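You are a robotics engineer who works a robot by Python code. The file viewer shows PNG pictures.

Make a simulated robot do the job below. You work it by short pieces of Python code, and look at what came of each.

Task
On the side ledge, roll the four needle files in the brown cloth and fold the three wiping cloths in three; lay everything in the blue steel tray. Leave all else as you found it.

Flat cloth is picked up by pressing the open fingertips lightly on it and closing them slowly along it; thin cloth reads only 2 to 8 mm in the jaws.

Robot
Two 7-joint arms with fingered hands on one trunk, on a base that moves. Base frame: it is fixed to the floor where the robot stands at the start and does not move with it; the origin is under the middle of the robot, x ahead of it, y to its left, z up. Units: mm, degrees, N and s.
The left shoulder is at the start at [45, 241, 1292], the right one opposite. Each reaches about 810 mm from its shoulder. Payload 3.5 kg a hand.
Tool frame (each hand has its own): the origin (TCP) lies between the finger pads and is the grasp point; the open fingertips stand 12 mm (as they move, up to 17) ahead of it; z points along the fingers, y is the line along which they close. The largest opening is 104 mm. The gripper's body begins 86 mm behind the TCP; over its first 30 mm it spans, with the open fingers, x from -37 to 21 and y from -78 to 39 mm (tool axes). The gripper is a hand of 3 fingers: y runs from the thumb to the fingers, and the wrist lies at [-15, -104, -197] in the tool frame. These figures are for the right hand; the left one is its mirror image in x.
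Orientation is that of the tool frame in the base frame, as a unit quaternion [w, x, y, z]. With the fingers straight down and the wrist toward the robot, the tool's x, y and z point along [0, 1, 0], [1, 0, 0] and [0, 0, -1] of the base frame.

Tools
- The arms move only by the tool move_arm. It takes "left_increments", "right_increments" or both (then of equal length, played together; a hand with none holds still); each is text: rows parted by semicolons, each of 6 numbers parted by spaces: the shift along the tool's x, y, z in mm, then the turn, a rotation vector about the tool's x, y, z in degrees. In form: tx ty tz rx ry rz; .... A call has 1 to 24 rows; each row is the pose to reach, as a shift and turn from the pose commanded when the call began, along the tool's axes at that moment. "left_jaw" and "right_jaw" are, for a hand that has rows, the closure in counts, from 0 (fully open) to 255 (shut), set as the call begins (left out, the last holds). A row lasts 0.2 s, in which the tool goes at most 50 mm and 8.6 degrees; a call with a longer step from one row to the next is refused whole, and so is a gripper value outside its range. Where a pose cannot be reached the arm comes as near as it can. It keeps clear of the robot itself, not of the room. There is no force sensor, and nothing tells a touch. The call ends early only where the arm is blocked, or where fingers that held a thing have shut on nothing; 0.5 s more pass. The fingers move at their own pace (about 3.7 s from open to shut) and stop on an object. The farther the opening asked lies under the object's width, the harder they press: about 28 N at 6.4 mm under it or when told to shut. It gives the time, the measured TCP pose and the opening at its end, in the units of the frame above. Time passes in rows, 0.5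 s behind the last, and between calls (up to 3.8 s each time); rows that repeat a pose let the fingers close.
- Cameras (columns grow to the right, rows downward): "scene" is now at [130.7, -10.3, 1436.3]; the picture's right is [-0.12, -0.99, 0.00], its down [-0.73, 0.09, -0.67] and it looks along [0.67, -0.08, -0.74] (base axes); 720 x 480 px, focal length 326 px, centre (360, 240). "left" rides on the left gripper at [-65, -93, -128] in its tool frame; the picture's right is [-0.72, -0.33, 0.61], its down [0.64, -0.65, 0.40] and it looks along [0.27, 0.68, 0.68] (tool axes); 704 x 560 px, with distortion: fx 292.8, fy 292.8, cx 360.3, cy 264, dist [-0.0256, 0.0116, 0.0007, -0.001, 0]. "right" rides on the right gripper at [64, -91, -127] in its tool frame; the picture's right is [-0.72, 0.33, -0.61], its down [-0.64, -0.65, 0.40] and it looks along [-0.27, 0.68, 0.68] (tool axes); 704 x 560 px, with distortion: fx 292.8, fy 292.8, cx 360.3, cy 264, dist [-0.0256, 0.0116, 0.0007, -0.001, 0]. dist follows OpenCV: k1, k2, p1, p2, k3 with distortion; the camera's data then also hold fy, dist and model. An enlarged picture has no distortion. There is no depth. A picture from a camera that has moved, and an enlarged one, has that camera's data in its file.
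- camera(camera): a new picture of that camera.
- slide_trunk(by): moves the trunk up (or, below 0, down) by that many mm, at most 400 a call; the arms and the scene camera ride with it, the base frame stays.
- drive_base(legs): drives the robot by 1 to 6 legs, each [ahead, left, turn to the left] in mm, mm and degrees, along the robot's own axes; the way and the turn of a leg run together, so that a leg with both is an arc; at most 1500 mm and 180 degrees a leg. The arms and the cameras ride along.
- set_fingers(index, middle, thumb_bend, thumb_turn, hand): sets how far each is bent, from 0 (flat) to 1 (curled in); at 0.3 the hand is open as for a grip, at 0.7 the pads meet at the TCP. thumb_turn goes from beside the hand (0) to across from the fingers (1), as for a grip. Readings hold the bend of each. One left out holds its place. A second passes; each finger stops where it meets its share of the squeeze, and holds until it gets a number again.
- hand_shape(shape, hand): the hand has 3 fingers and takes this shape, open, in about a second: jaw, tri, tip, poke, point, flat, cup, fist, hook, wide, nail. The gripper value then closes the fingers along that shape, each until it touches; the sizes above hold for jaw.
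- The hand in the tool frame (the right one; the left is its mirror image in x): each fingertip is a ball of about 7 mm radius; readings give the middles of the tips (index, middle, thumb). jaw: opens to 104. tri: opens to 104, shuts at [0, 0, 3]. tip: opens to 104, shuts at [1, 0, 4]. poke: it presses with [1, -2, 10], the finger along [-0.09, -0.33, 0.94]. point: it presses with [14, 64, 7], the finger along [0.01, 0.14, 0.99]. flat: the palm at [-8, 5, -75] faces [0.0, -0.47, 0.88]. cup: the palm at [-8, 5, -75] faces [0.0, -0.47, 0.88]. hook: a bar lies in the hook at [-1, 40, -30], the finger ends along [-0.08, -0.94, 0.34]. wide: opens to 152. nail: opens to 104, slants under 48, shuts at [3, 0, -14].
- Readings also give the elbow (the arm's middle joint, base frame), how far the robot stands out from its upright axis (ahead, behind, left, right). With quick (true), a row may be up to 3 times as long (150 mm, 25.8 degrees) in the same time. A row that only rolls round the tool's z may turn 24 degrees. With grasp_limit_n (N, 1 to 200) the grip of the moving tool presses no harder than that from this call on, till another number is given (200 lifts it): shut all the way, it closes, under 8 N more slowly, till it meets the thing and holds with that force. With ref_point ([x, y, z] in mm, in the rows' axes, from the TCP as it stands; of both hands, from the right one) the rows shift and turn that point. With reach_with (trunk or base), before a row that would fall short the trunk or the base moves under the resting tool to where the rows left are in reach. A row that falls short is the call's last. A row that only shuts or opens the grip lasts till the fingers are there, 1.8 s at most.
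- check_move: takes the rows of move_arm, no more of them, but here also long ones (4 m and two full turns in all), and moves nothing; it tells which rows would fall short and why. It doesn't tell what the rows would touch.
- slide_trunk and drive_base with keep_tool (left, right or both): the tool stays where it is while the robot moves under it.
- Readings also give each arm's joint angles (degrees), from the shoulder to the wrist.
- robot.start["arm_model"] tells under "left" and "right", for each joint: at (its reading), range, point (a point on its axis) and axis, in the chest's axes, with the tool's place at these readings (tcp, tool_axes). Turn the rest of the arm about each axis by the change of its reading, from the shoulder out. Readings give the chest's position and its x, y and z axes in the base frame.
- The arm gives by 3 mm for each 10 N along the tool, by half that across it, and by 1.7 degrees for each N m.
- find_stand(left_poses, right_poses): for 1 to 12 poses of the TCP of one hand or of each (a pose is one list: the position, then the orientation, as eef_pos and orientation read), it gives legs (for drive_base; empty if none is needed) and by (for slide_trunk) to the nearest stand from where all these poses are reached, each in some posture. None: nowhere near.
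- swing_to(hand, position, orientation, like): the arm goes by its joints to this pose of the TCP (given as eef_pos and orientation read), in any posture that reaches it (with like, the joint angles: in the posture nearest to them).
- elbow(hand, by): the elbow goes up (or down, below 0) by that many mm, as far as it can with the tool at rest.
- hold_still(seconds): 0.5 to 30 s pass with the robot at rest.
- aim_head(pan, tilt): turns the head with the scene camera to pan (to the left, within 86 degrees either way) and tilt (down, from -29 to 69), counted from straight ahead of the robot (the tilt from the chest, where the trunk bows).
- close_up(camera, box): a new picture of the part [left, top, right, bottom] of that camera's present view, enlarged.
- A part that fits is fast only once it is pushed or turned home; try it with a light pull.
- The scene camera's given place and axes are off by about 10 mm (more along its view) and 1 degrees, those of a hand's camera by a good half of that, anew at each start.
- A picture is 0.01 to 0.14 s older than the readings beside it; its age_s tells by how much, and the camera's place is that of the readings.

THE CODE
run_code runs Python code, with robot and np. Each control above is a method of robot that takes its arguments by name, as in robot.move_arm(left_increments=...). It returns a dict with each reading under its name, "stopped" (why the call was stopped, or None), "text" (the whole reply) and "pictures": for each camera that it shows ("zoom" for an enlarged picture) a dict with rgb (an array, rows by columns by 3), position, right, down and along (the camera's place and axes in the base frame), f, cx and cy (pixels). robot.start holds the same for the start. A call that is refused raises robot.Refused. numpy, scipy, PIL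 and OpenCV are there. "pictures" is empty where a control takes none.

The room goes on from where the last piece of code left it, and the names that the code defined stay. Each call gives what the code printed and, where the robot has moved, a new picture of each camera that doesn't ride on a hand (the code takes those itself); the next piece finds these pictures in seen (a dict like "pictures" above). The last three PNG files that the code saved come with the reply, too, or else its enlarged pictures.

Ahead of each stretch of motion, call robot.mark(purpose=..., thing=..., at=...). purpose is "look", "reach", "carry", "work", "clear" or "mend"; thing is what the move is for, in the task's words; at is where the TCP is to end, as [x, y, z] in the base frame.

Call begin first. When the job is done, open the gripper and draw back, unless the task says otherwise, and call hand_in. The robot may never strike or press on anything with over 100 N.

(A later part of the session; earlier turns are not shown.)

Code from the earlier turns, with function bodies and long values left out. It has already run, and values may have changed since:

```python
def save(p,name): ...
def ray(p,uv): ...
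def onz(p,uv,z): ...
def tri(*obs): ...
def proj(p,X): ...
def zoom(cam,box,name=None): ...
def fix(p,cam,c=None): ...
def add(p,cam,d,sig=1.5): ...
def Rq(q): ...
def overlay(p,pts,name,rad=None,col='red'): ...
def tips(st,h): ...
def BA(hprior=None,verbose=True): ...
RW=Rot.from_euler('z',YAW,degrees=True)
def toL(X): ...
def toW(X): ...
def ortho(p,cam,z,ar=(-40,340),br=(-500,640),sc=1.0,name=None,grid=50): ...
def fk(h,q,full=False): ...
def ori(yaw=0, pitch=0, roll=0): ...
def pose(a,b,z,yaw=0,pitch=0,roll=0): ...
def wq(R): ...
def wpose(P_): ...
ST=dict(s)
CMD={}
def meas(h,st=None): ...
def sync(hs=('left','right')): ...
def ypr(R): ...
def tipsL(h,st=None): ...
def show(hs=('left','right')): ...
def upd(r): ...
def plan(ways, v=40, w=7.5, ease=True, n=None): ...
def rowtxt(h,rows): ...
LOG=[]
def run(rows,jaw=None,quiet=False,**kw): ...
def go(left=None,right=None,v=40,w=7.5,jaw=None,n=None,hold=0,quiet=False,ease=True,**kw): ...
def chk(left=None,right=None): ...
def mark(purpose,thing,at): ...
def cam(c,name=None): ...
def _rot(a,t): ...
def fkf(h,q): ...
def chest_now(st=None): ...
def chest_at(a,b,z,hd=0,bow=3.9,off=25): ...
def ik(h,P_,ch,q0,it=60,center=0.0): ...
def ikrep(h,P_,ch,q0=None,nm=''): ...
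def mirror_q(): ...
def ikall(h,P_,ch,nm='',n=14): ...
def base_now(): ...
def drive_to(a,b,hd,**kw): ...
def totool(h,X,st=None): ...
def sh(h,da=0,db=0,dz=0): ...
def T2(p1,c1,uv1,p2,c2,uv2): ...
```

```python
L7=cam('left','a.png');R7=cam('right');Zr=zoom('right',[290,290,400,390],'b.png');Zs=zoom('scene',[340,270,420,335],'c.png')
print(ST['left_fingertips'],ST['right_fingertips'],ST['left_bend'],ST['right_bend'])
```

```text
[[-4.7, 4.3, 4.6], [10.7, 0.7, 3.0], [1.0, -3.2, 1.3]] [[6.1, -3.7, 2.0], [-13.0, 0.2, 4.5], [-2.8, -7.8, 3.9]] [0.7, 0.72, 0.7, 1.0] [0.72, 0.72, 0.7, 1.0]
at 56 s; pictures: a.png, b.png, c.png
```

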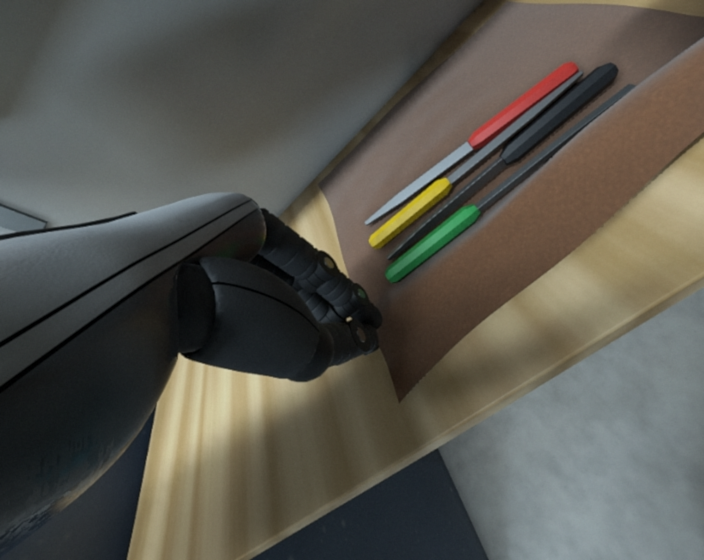

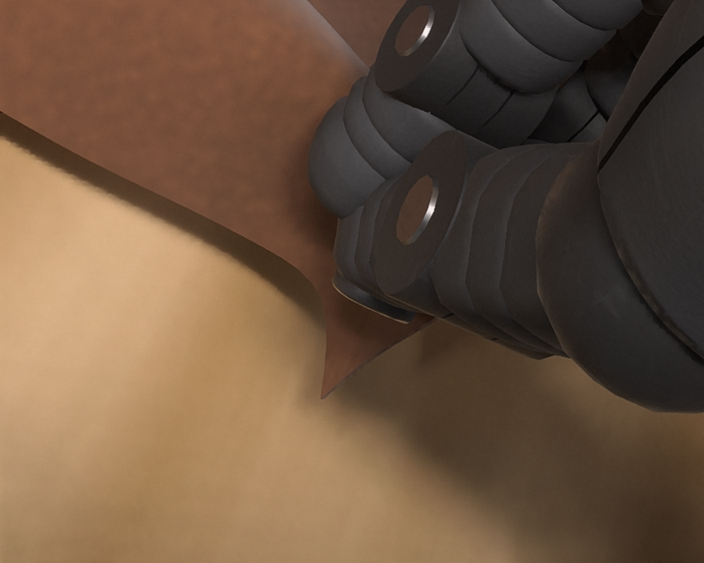

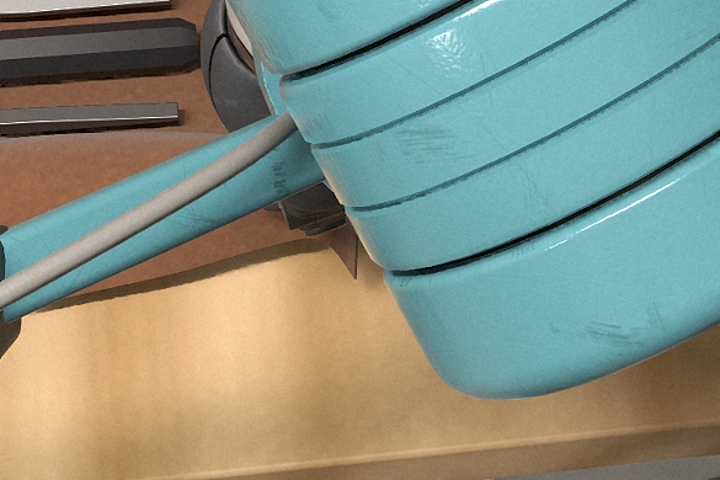

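```python
q=fix(L7,'left')
print([toL(onz(q,uv,821)) for uv in [(400,402),(430,365),(470,328),(385,350),(345,255),(319,185)]])
print('green end',toL(onz(q,(389,276),828)))
print('right corner',T2(Zr,'right',(323,399),Zs,'scene',(357,279)))
print(LOG[-2])
```

```text
[array([ 22. , 278.9, 821. ]), array([ 29.5, 252.6, 821. ]), array([ 33.5, 222.5, 821. ]), array([ 54. , 274.5, 821. ]), array([150.7, 273.5, 821. ]), array([276.8, 268. , 821. ])]
green end [ 93.5 245.9 828. ]
right corner (array([ 34.8,  42. , 831.6]), np.float64(0.42483330848419093))
time_s: 54.5
left_eef_pos: [542.2, 182.5, 832.1]
left_orientation: [0.01, 0.762, 0.648, 0.006]
left_grip_width: 0.0
left_shape: jaw
left_bend: [0.7, 0.72, 0.7, 1.0]
left_fingertips: [[-6.3, 2.7, 4.2], [10.3, -2.7, 2.6], [0.3, -2.5, 3.0]]
left_joint angles: [100.2, 42.0, -120.0, 129.9, 30.0, -73.3, 105.8]
left_elbow: [459.0, 469.0, 1143.0]
right_eef_pos: [504.6, -27.4, 832.5]
right_orientation: [0.009, 0.762, 0.647, 0.007]
right_grip_width: 0.0
right_shape: jaw
right_bend: [0.72, 0.72, 0.7, 1.0]
right_fingertips: [[4.9, -3.1, 2.1], [-13.0, 0.2, 4.5], [-2.4, -8.4, 2.9]]
right_joint angles: [100.4, 21.1, -117.9, 122.3, 37.4, -80.2, 115.5]
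right_elbow: [390.0, -278.0, 1145.0]
left joints allow a turn about the tool's z of: [60.0, -90.0]
right joints allow a turn about the tool's z of: [80.0, -70.0]
trunk travel left (down, up): [-252.0, 502.0]
robot x, y, heading: [73.6, 103.4, -9.4]
stands out: [490.0, 240.0, 500.0, 390.0]
chest position: [134.3, 92.3, 1158.3]
chest axes: [[0.9733, -0.1561, -0.1686], [0.1584, 0.9874, -0.0001], [0.1665, -0.0266, 0.9857]]
head pan, tilt: [-6.6, 47.6]
at 56 s; pictures: none, as the robot has not moved
```

```python
mark('mend','brown cloth',[56,258,832])
go(left=[pose(55,259,852,0,0.5)],n=1,hold=3,jaw={'left':172},quiet=True)
go(left=[pose(56,258,831.6,0,0.5)],v=8)
print(tipsL('left'))
zoom('left',[280,230,520,430],'a.png')
go(left=CMD['left'],n=1,hold=4,jaw={'left':255})
print(ST['left_fingertips'])
zoom('left',[280,230,520,430],'b.png')
mark('work','brown cloth',[56,258,857])
go(left=sh('left',2,0,25),v=10)
zoom('left',[280,230,520,430],'c.png')
```

```text
left tcp [ 56.2 257.2 832.4] ypr [-0.   0.4 -0. ] err [ 0.2 -0.8  0.8] w 32.5 elbow [ -72.   527.2 1144. ] q [100.5, 39.5, -118.9, 127.4, 32.8, -72.9, 105.1]
[[ 79.2 252.  828.3]
 [ 79.9 268.2 828.5]
 [ 30.8 258.2 828.9]]
left tcp [ 55.9 257.1 832.6] ypr [-0.   0.3 -0.1] err [-0.1 -0.9  1. ] w 0.0 elbow [ -72.   527.2 1144. ] q [100.5, 39.6, -118.9, 127.5, 32.9, -72.8, 105.1]
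[[-5.5, -2.3, 3.0], [10.6, 3.2, 4.2], [1.7, -6.1, 3.9]]
left tcp [ 57.7 257.6 855.9] ypr [-0.   0.3  0. ] err [-0.3 -0.4 -0.7] w 0.0 elbow [ -73.4  530.  1161. ] q [104.3, 40.2, -118.0, 129.1, 37.2, -73.3, 103.8]
at 62 s; pictures: scene, a.png, b.png, c.png
```

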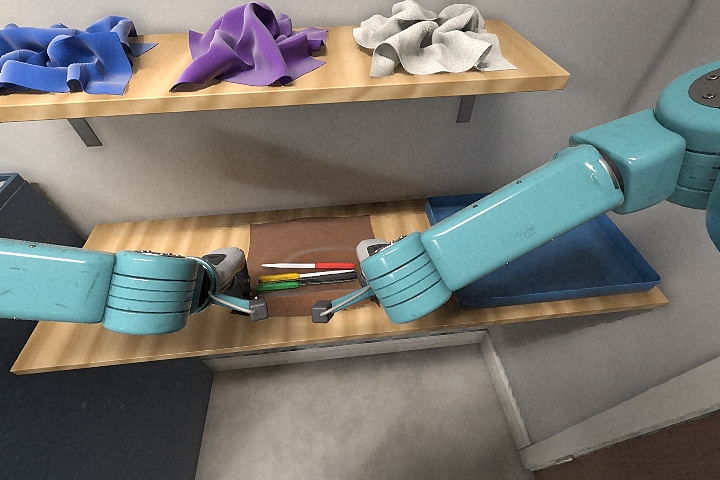

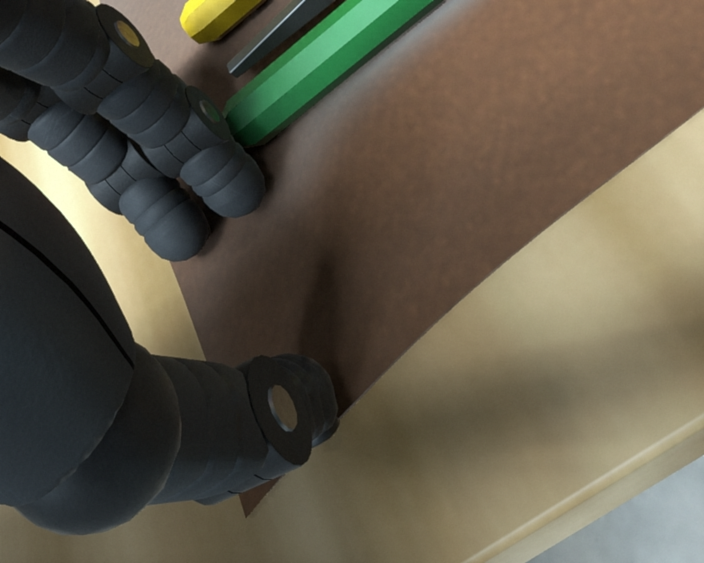

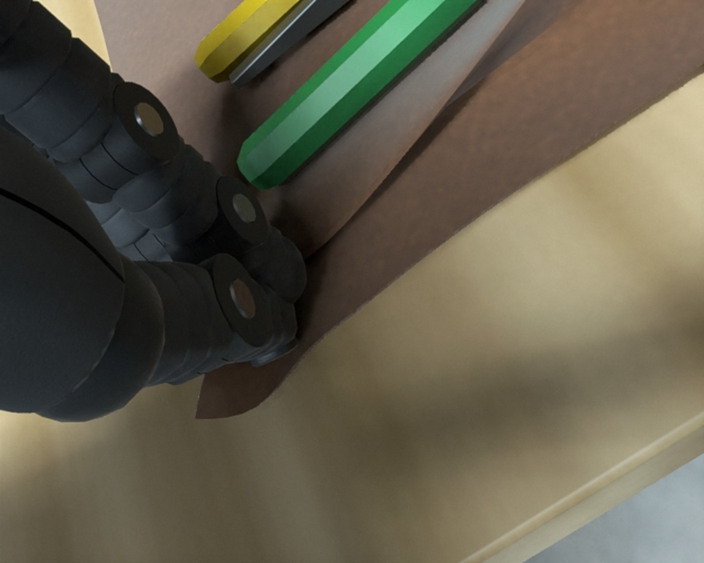

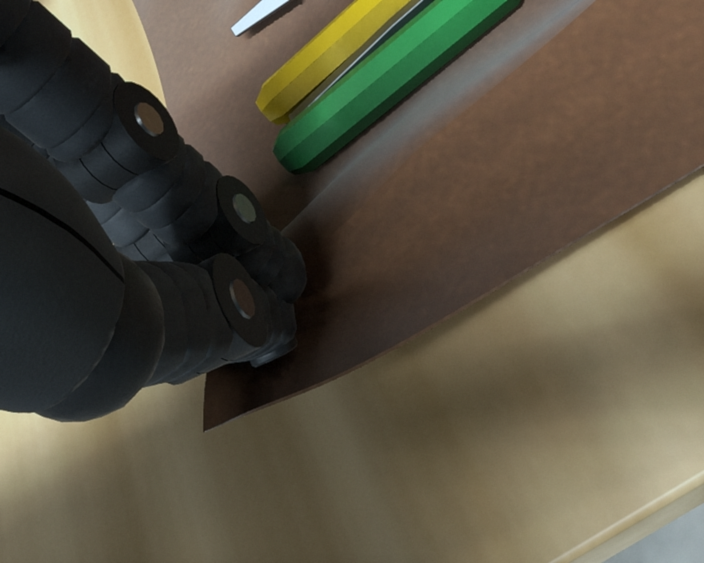

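```python
SZ8=zoom('scene',[200,200,440,360],'a.png');cam('left','b.png');cam('right','c.png')
```

```text
at 62 s; pictures: a.png, b.png, c.png
```

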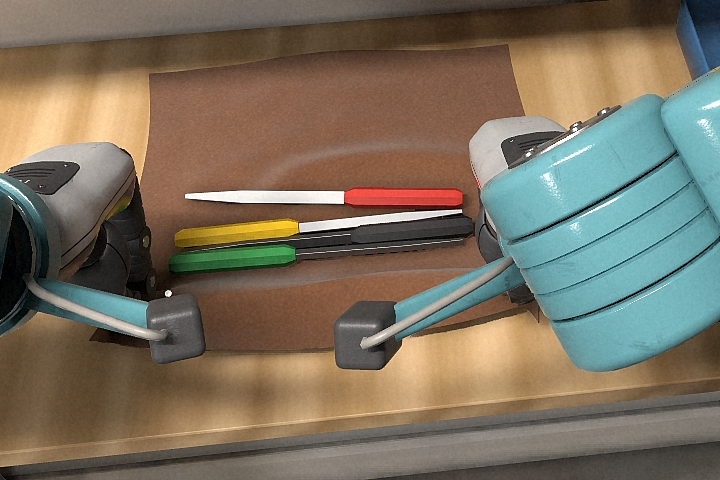

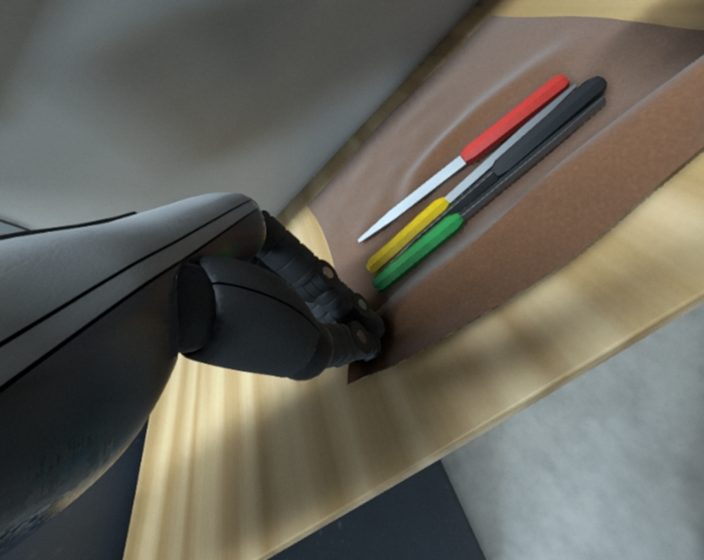

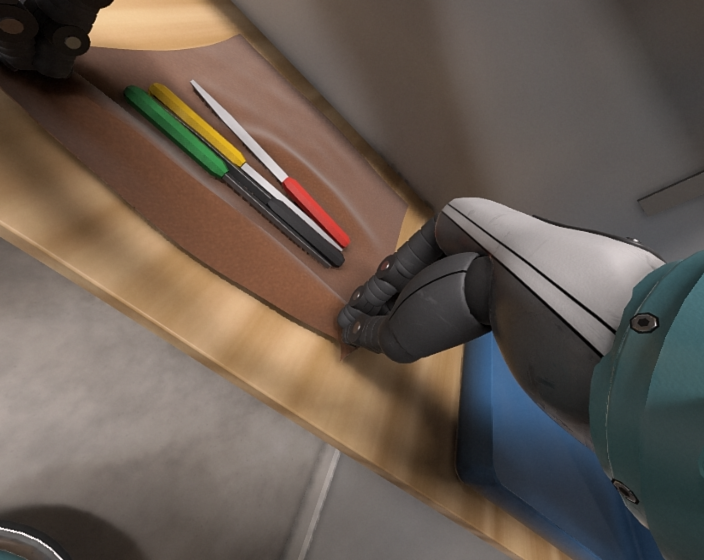

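```python
def boxdist(X,lo,hi): return np.linalg.norm(np.maximum(0,np.maximum(np.array(lo)-X,X-np.array(hi))),axis=-1)
BOX={'shelf':([109,-168,1134],[305,518,1158]),'ledge':([-3,-452,795],[305,601,820]),'wall':([302,-500,0],[400,900,2000]),'side':([-900,-600,0],[400,-456,2200]),'cab':([-175,622,0],[300,1300,965]),'tray':([20,-432,820],[272,-86,855])}
def clearance(rows,verbose=True,ch=None,q0=None):
    ch=ch or chest_now();out={}
    for h in rows:
        q=np.array(ST[h+'_joint angles']) if q0 is None else q0[h];best={};emax=0;sx=1 if h=='right' else -1;qs=[]
        for i,P_ in enumerate(rows[h]):
            q,e,pts=ik(h,P_,ch,q,25);emax=max(emax,e);qs.append(q);W=pts[5];E=pts[3];p,Rr=P_
            parts=[('wrist',W[None],52),('fore',np.linspace(W,E,8)[1:],40),('elbow',E[None],66),('palm',p+Rr.apply([[-5*sx,-15,-100],[-8*sx,-45,-125],[-10*sx,-70,-155]]),38),('knuckle',p+Rr.apply([[0,35,-65],[0,30,-35]]),16),('cam',p+Rr.apply([[64*sx,-91,-127]]),20)]
            for pn,X,r_ in parts:
                for bn,(lo,hi) in BOX.items():
                    d=boxdist(X,lo,hi).min()-r_
                    if d<best.get(bn,(1e9,))[0]: best[bn]=(round(float(d)),pn,i)
        qs=np.array(qs);out[h]=(best,emax,q)
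        if verbose: print(h,'ikerr %.1f'%emax,{k:v for k,v in best.items() if v[0]<45},'q',q.round(0),'elbow',E.round(0),'j6min %.0f j4max %.0f'%(qs[:,5].min(),qs[:,3].max()))
    return out
def both(a,z,pitch=0,bl=258,br=54,yaw=0,roll=0,da=0):
    return pose(a+da,bl,z,-yaw,pitch,-roll),pose(a-da,br,z,yaw,pitch,roll)
def ways(lst):
    return {'left':[x[0] for x in lst],'right':[x[1] for x in lst]}
W1=ways([both(74,884,-4,da=2),both(108,897,-10,da=1)])
rows=plan(W1,v=14);clearance(rows)
mark('work','brown cloth',[165,258,852])
run(rows)
zoom('scene',[200,200,440,360],'a.png');cam('left','b.png');cam('right','c.png')
```

```text
left ikerr 0.0 {'shelf': (21, 'wrist', 6)} q [ 111.   37. -113.  112.   64.  -66.   83.] elbow [ -68.  517. 1195.] j6min -73 j4max 129
right ikerr 0.0 {'shelf': (23, 'wrist', 6)} q [ 109.   23. -110.  106.   66.  -70.   90.] elbow [ -32. -219. 1192.] j6min -79 j4max 123
left tcp [109.  257.1 896.4] ypr [  0.  -10.1  -0.2] err [-0.  -0.9 -0.6] w 0.0 elbow [ -67.2  516.8 1194. ] q [111.1, 37.4, -112.9, 112.0, 64.5, -65.8, 82.7]
right tcp [107.5  54.1 896.1] ypr [-0.1 -9.9 -0.3] err [ 0.5  0.1 -0.9] w 0.0 elbow [ -30.9 -218.  1191. ] q [108.9, 22.7, -109.7, 105.6, 65.5, -70.5, 90.2]
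at 65 s; pictures: scene, a.png, b.png, c.png
```

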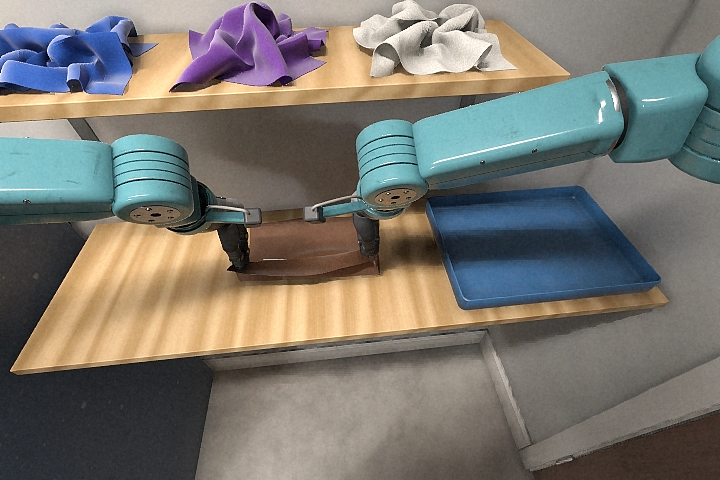

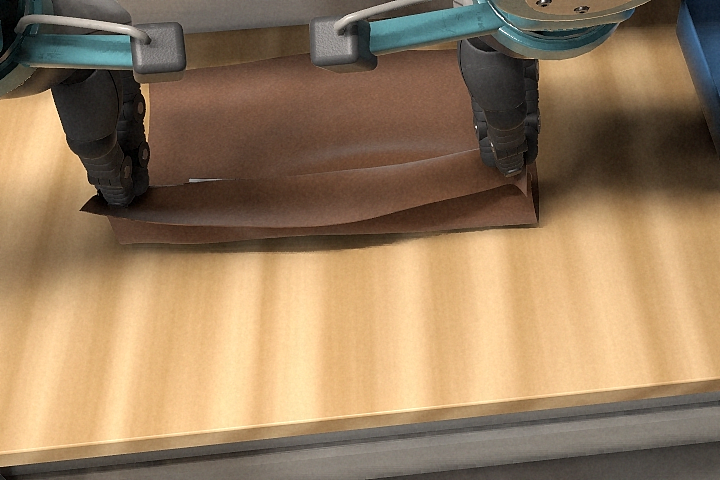

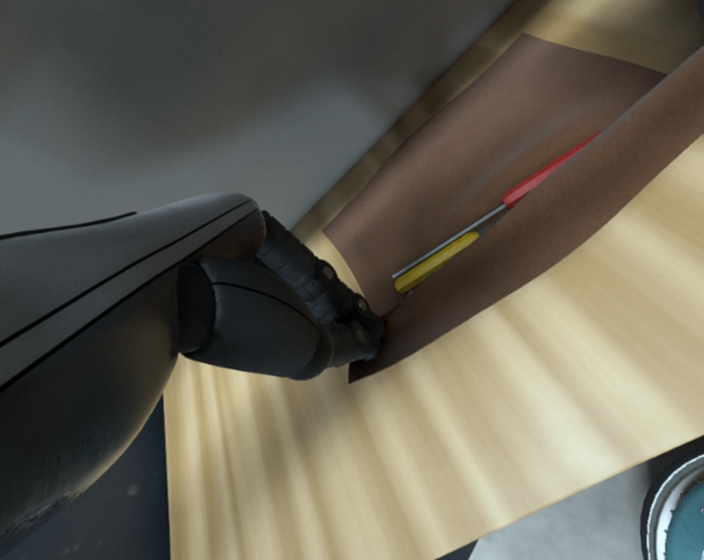

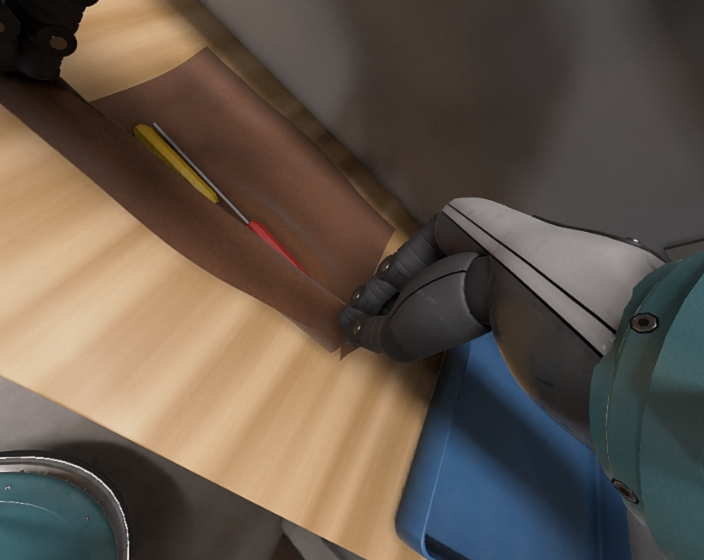

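```python
mark('work','brown cloth',[172,258,856])
for h in('left','right'):
    r=upd(robot.elbow(hand=h,by=-120))
show()
W2=ways([both(145,886,-16),both(172,856,-24)])
rows=plan(W2,v=14);clearance(rows)
```

```text
left tcp [109.2 257.3 895.6] ypr [  0.  -10.   -0.2] err [ 0.2 -0.7 -1.4] w 0.0 elbow [ -79.5  523.9 1082. ] q [81.6, 39.5, -76.6, 112.2, 52.4, -87.0, 69.4]
right tcp [107.9  53.8 896.3] ypr [ -0.2 -10.   -0.3] err [ 0.9 -0.2 -0.7] w 0.0 elbow [ -42.8 -226.  1076. ] q [82.8, 24.5, -78.5, 105.6, 49.7, -92.4, 76.3]
left ikerr 0.0 {'shelf': (-20, 'wrist', 3), 'ledge': (40, 'knuckle', 6)} q [ 83.  27. -77.  77.  64. -83.  49.] elbow [ -48.  464. 1078.] j6min -87 j4max 109
right ikerr 0.0 {'shelf': (-20, 'wrist', 3), 'ledge': (40, 'knuckle', 6)} q [ 83.  14. -77.  70.  61. -85.  54.] elbow [ -29. -171. 1075.] j6min -92 j4max 103
at 68 s; pictures: scene
```

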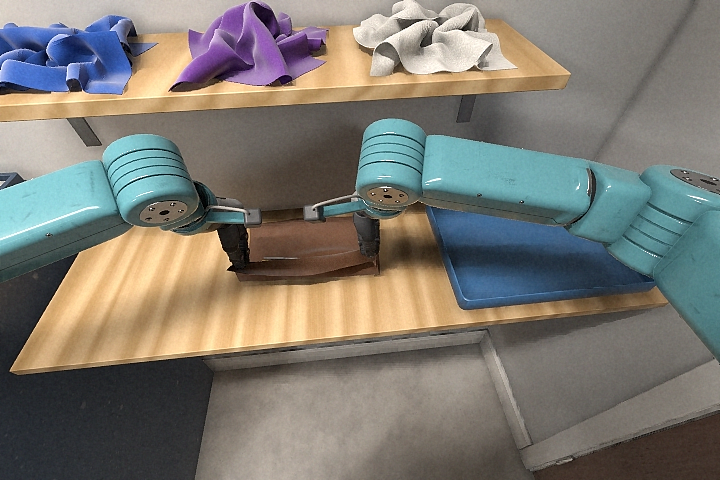

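```python
def ona(p,c,uv,a):
    o,d=ray(fix(p,c),uv);o=toL(o);d=RW.inv().apply(d);return o+d*(a-o[0])/d[0]
def projL(p,c,X): return proj(fix(p,c),toW(X))
Zw=zoom('scene',[300,70,480,230],'a.png')
for h in('right',):
    q=np.array(ST[h+'_joint angles']);ch=chest_now();t,T,pts,axs=fkf(h,q);W=ch[1]@pts[5]+ch[0];print(W,np.round(ch[1]@axs[5],2).tolist(),projL(Zw,'scene',W))
    overlay(fix(Zw,'scene'),[toW(W)],'a.png',52)
    overlay(fix(Zw,'scene'),[toW([110,b,z_]) for b in(20,60,100) for z_ in(1157,1134)],'b.png')
```

```text
[  39.    39.5 1108.2] [0.87, -0.24, 0.44] [[366.  286.2]]
at 68 s; pictures: a.png, b.png
```

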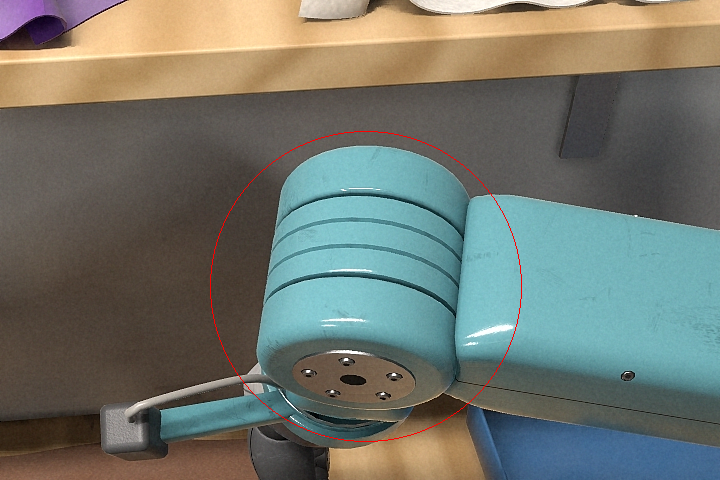

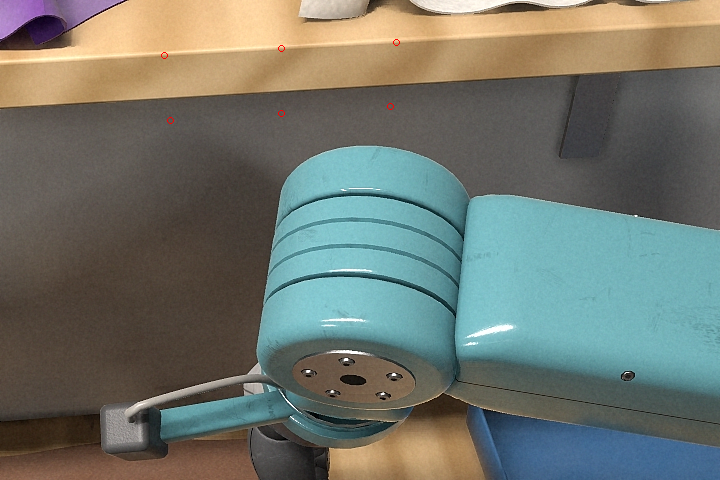

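```python
BOX['shelf']=([109,-168,1140],[305,518,1158])
W2=ways([both(138,884,-2),both(166,862,-8),both(175,851,-20)])
rows=plan(W2,v=14);clearance(rows)
run(rows)
zoom('scene',[200,200,440,360],'a.png');cam('left','b.png');cam('right','c.png')
```

```text
left ikerr 0.0 {'shelf': (15, 'wrist', 6), 'ledge': (38, 'knuckle', 7)} q [ 82.  28. -78.  81.  61. -80.  52.] elbow [ -52.  472. 1075.] j6min -86 j4max 112
right ikerr 0.0 {'shelf': (15, 'wrist', 6), 'ledge': (38, 'knuckle', 7)} q [ 83.  15. -78.  74.  58. -83.  58.] elbow [ -31. -179. 1072.] j6min -91 j4max 106
left tcp [175.2 257.5 849.7] ypr [  0.1 -20.1  -0.2] err [ 0.2 -0.5 -1.3] w 0.0 elbow [ -52.6  470.5 1071. ] q [81.1, 27.9, -76.4, 80.8, 60.0, -81.0, 51.4]
right tcp [175.3  54.1 850. ] ypr [ -0.1 -20.2  -0.2] err [ 0.3  0.1 -1. ] w 0.0 elbow [ -31.6 -176.6 1068. ] q [81.9, 14.8, -77.2, 73.2, 57.1, -83.4, 56.8]
at 71 s; pictures: scene, a.png, b.png, c.png
```

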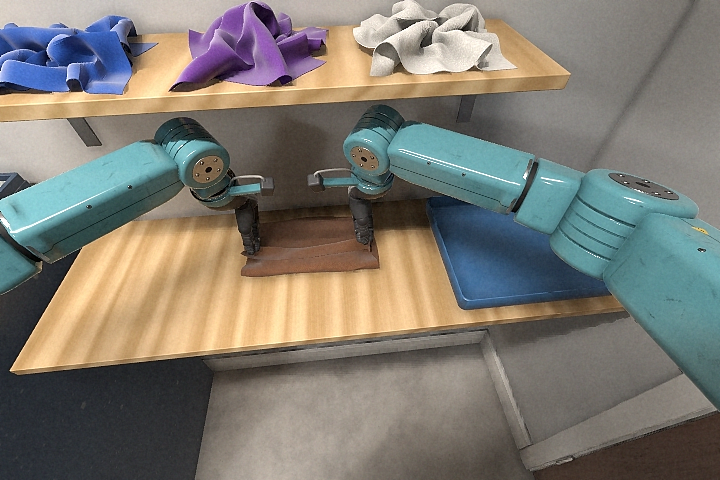

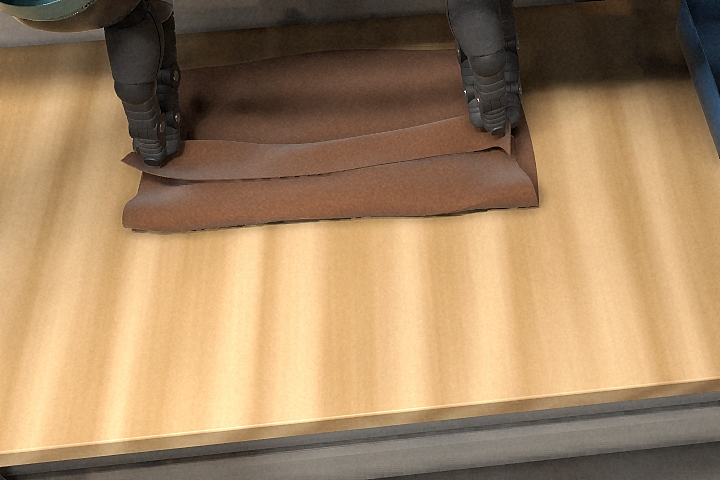

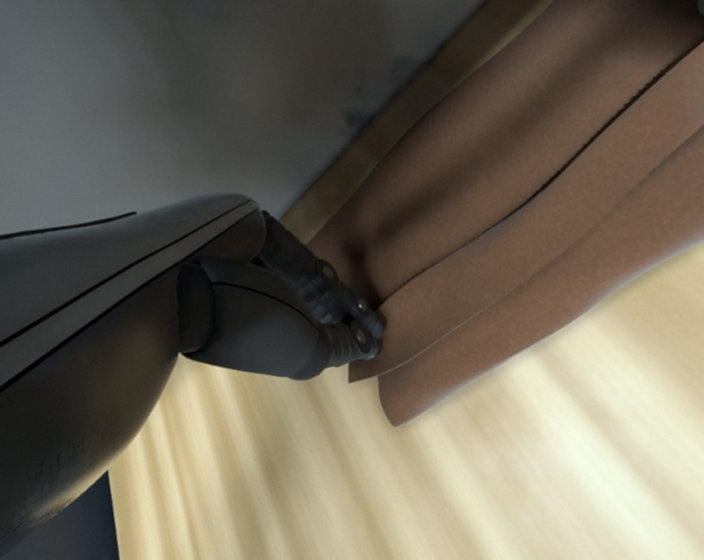

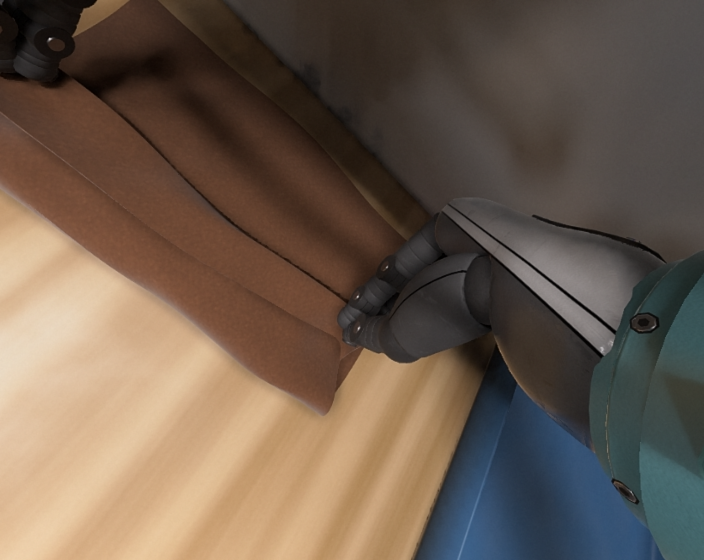

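```python
mark('clear','brown cloth',[130,250,875])
go(left=CMD['left'],right=CMD['right'],n=1,hold=2,jaw={'left':190,'right':190},quiet=True)
zoom('scene',[200,200,440,360],'a.png')
W=ways([both(170,866,-4),both(135,880,10,bl=262,br=50)])
rows=plan(W,v=25);clearance(rows);run(rows)
SZ9=zoom('scene',[200,200,440,360],'b.png');R9=cam('right','c.png');L9=cam('left')
```

```text
left ikerr 0.0 {'shelf': (15, 'wrist', 0), 'ledge': (44, 'knuckle', 0)} q [ 75.  43. -81. 120.  25. -80.  79.] elbow [-100.  539. 1058.] j6min -80 j4max 120
right ikerr 0.0 {'shelf': (15, 'wrist', 0), 'ledge': (44, 'knuckle', 0)} q [ 79.  27. -86. 113.  24. -88.  85.] elbow [ -55. -240. 1055.] j6min -88 j4max 113
left tcp [135.3 261.5 878.7] ypr [ 0.2  9.9 -0.1] err [ 0.3 -0.5 -1.3] w 28.3 elbow [-100.2  538.8 1057. ] q [74.9, 42.8, -81.3, 119.5, 24.5, -80.1, 78.6]
right tcp [135.6  49.7 878.3] ypr [-0.1  9.9 -0.2] err [ 0.6 -0.3 -1.7] w 27.4 elbow [ -54.8 -239.1 1054. ] q [78.5, 27.2, -85.7, 112.6, 23.7, -87.7, 84.8]
at 74 s; pictures: scene, a.png, b.png, c.png
```

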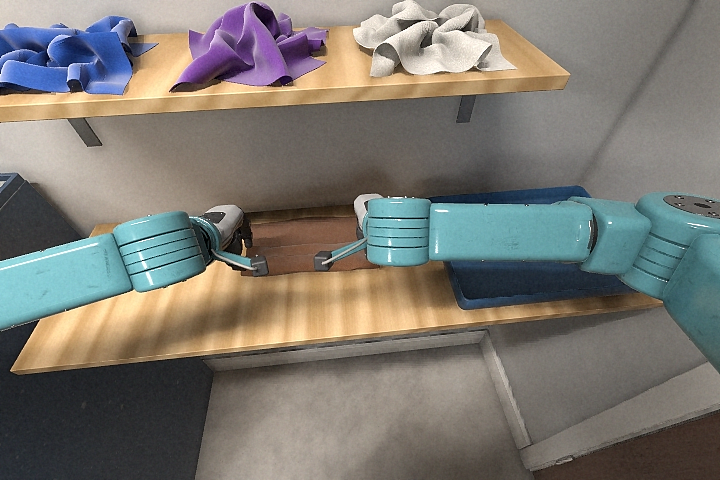

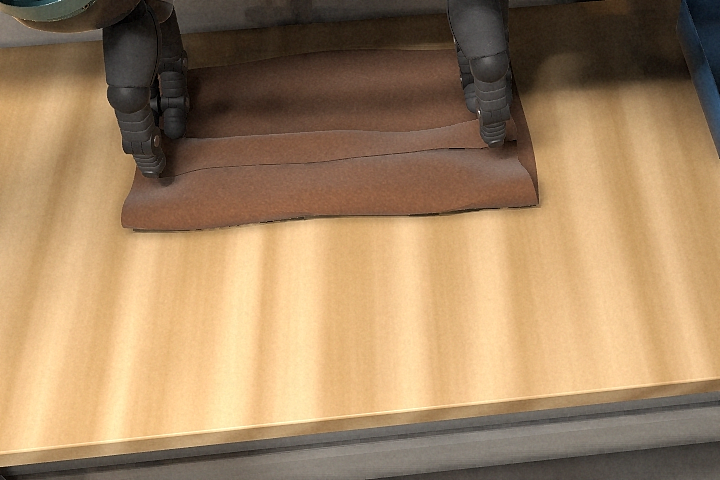

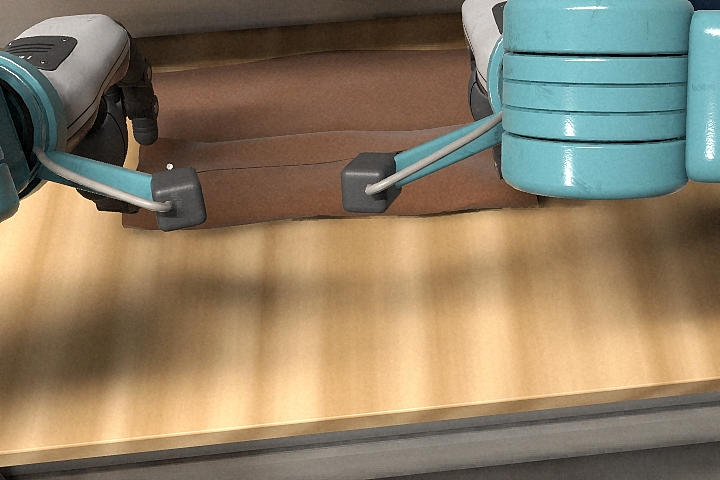

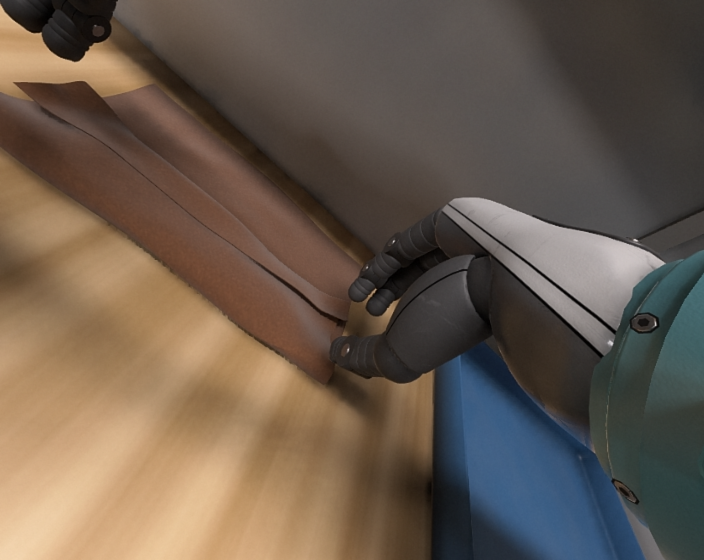

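```python
save(L9,'a.png');RZ9=zoom('right',[0,50,380,400],'b.png')
q=fix(SZ9,'scene')
print('near fold',[toL(onz(q,uv,824)) for uv in [(125,227),(240,223),(330,215),(440,212),(537,204)]])
print('hem edge',[toL(onz(q,uv,833)) for uv in [(220,169),(330,161),(400,152)]])
print('hem fold',[toL(onz(q,uv,826)) for uv in [(180,141),(280,133),(340,130),(430,128)]])
print('far edge',[toL(onz(q,uv,821)) for uv in [(160,72),(240,62),(350,50),(450,49)]])
ortho(SZ9,'scene',828,ar=(60,300),br=(0,320),sc=2.5,name='c.png',grid=20);
```

```text
near fold [array([130.3, 278.4, 824. ]), array([125.5, 209.9, 824. ]), array([125.4, 156. , 824. ]), array([120.2,  89.7, 824. ]), array([119.6,  30.5, 824. ])]
hem edge [array([161.4, 222.3, 833. ]), array([160.1, 154.7, 833. ]), array([162.4, 111.1, 833. ])]
hem fold [array([193.2, 251.2, 826. ]), array([192.8, 187.5, 826. ]), array([191. , 148.9, 826. ]), array([186.1,  90.8, 826. ])]
far edge [array([262.4, 272.5, 821. ]), array([265.9, 218. , 821. ]), array([269. , 141.5, 821. ]), array([262. ,  71.4, 821. ])]
at 74 s; pictures: a.png, b.png, c.png
```

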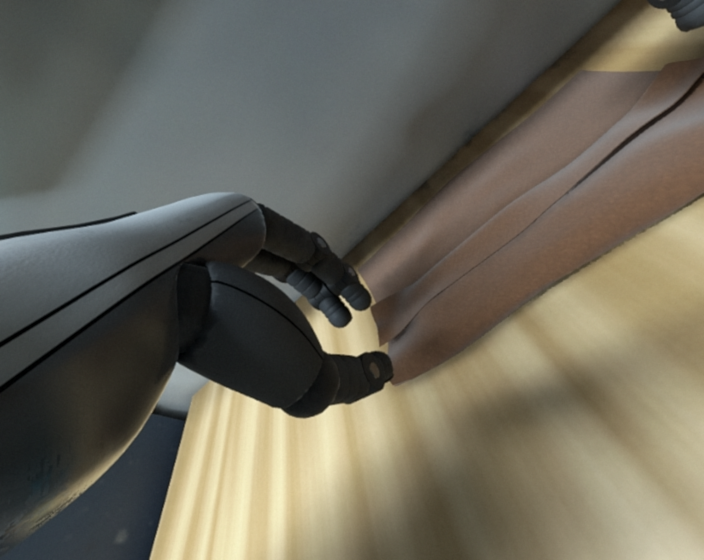

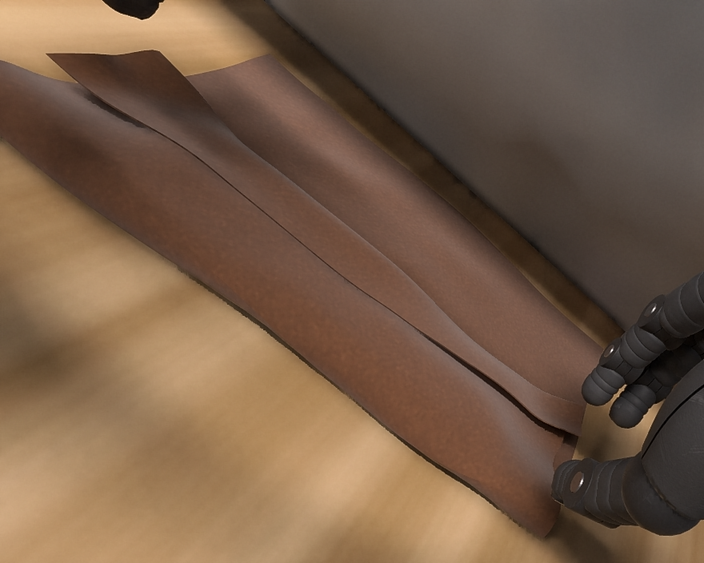

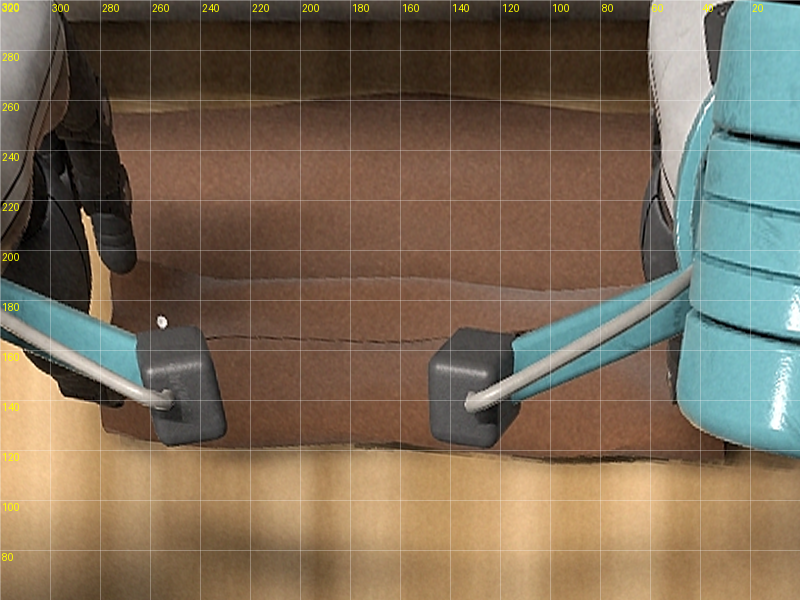

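```python
mark('reach','needle files in the brown cloth',[145,228,835])
def bb(a,z,pitch,da=2): return both(a,z,pitch,bl=228,br=92,roll=10,da=da)
W=ways([bb(143,866,4),bb(143,835.3,2)])
rows=plan(W,v=[14,10]);clearance(rows)
run(rows,jaw={'left':128,'right':128})
print(tipsL('left'),tipsL('right'))
zoom('left',[280,150,620,430],'a.png');zoom('right',[90,150,430,430],'b.png');zoom('scene',[200,200,440,360],'c.png')
```

```text
left ikerr 0.0 {'ledge': (35, 'knuckle', 7)} q [ 71.  39. -79. 109.  32. -68.  78.] elbow [ -98.  524. 1038.] j6min -79 j4max 119
right ikerr 0.0 {'ledge': (35, 'knuckle', 7)} q [ 73.  24. -83. 102.  29. -75.  85.] elbow [ -59. -222. 1030.] j6min -86 j4max 112
left tcp [144.6 227.7 834.8] ypr [ 0.   1.8 -9.9] err [-0.4 -0.3 -0.5] w 51.0 elbow [ -97.6  523.  1039. ] q [71.1, 39.2, -79.7, 108.5, 32.1, -67.7, 77.8]
right tcp [141.8  92.3 834. ] ypr [-0.1  1.8 10.1] err [ 0.8  0.3 -1.3] w 51.5 elbow [ -58.7 -221.5 1029. ] q [73.2, 23.6, -83.0, 101.7, 28.7, -74.5, 84.8]
[[177.1 220.7 833.3]
 [177.9 237.9 830.2]
 [111.1 227.4 830.8]] [[174.4  98.9 831.9]
 [175.   81.8 830.1]
 [108.5  92.7 829.7]]
at 76 s; pictures: scene, a.png, b.png, c.png
```

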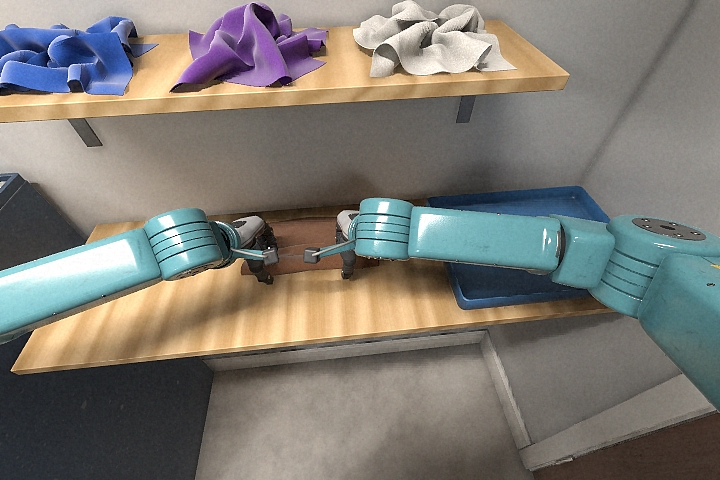

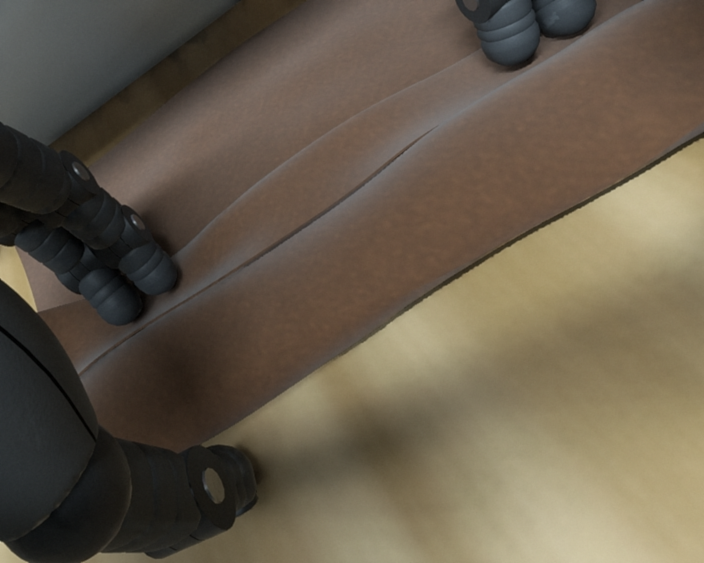

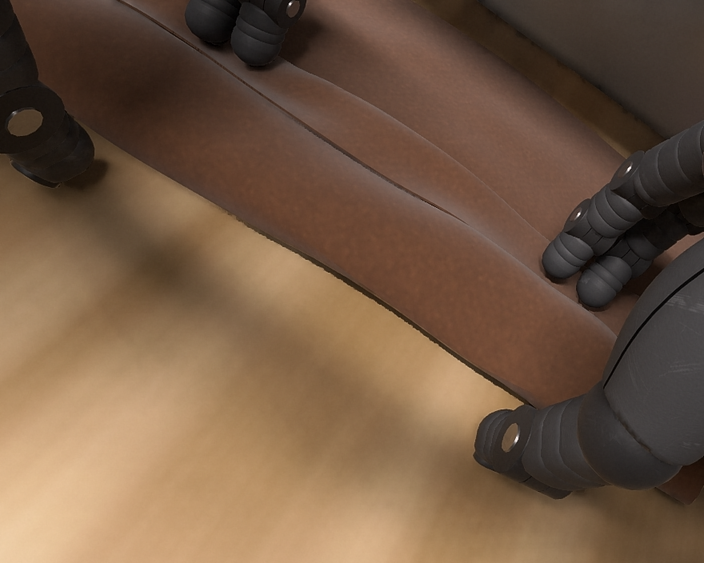

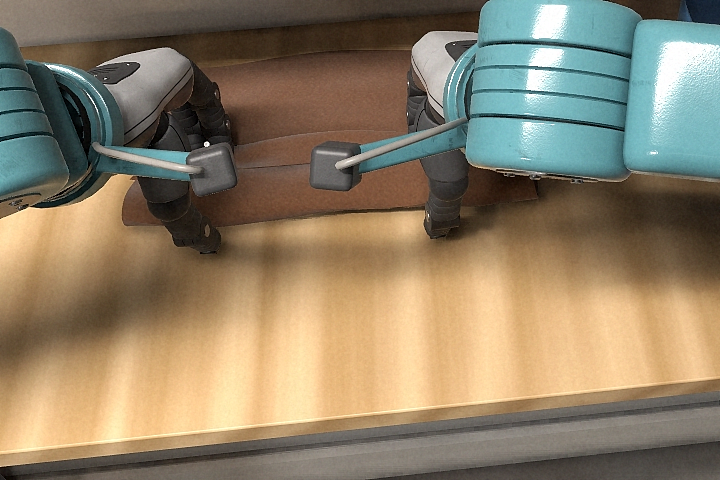

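```python
go(left=sh('left',-2,0,-0.6),right=sh('right',-2,0,0),n=1,hold=5,jaw={'left':255,'right':255},grasp_limit_n=8)
print(ST['left_fingertips'],ST['right_fingertips'])
zoom('left',[280,150,620,430],'a.png');zoom('right',[90,150,430,430],'b.png');zoom('scene',[200,200,440,360],'c.png')
```

```text
left tcp [143.2 227.9 835.3] ypr [ 0.   1.8 -9.9] err [ 0.2 -0.1  0.6] w 23.8 elbow [ -97.8  524.  1039. ] q [71.0, 39.4, -79.7, 108.9, 31.9, -67.8, 77.9]
right tcp [139.9  91.5 835.1] ypr [-0.1  1.8 10.1] err [ 0.9 -0.5 -0.2] w 30.2 elbow [ -59.5 -222.7 1030. ] q [73.2, 23.9, -82.9, 102.2, 28.7, -74.8, 84.9]
[[-5.1, 16.5, 3.7], [10.7, 18.9, 4.3], [0.2, -22.9, 3.1]] [[5.0, 20.1, 4.5], [-11.0, 20.4, 4.4], [0.7, -27.8, 2.6]]
at 78 s; pictures: scene, a.png, b.png, c.png
```

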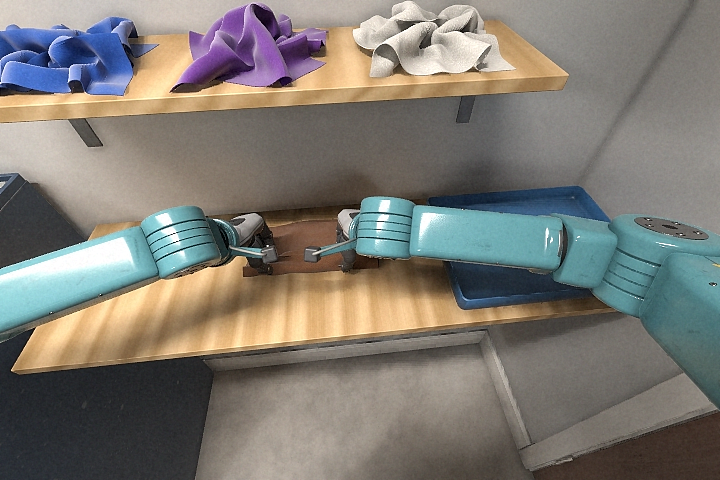

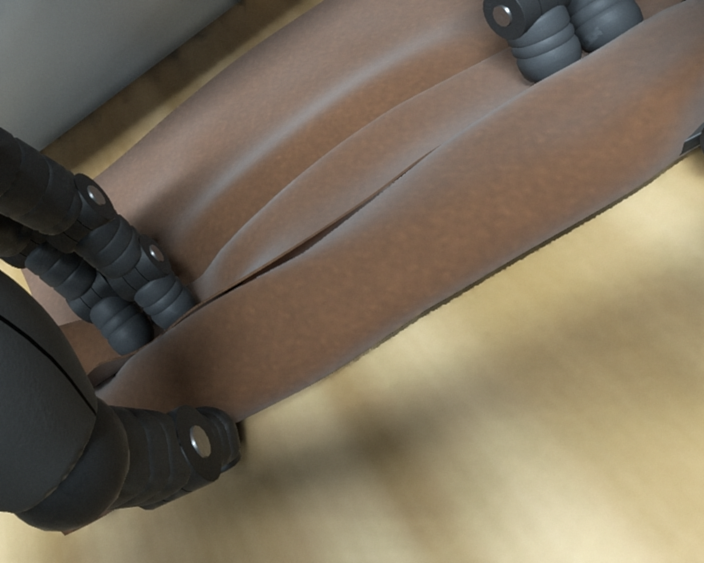

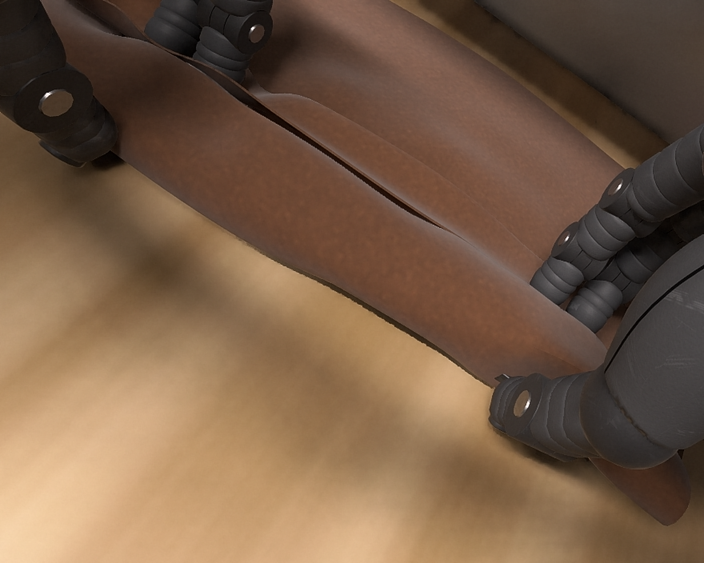

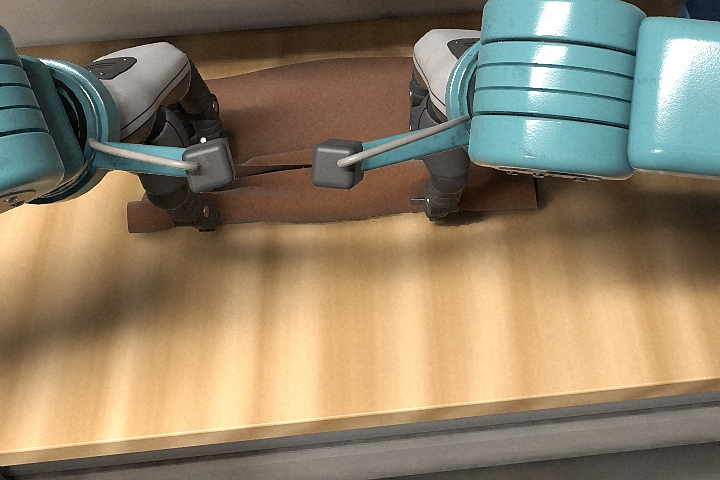

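```python
zoom('right',[290,300,410,410],'a.png');zoom('left',[560,160,704,280],'b.png');zoom('scene',[320,245,385,290],'c.png')
```

```text
at 83 s; pictures: a.png, b.png, c.png
```

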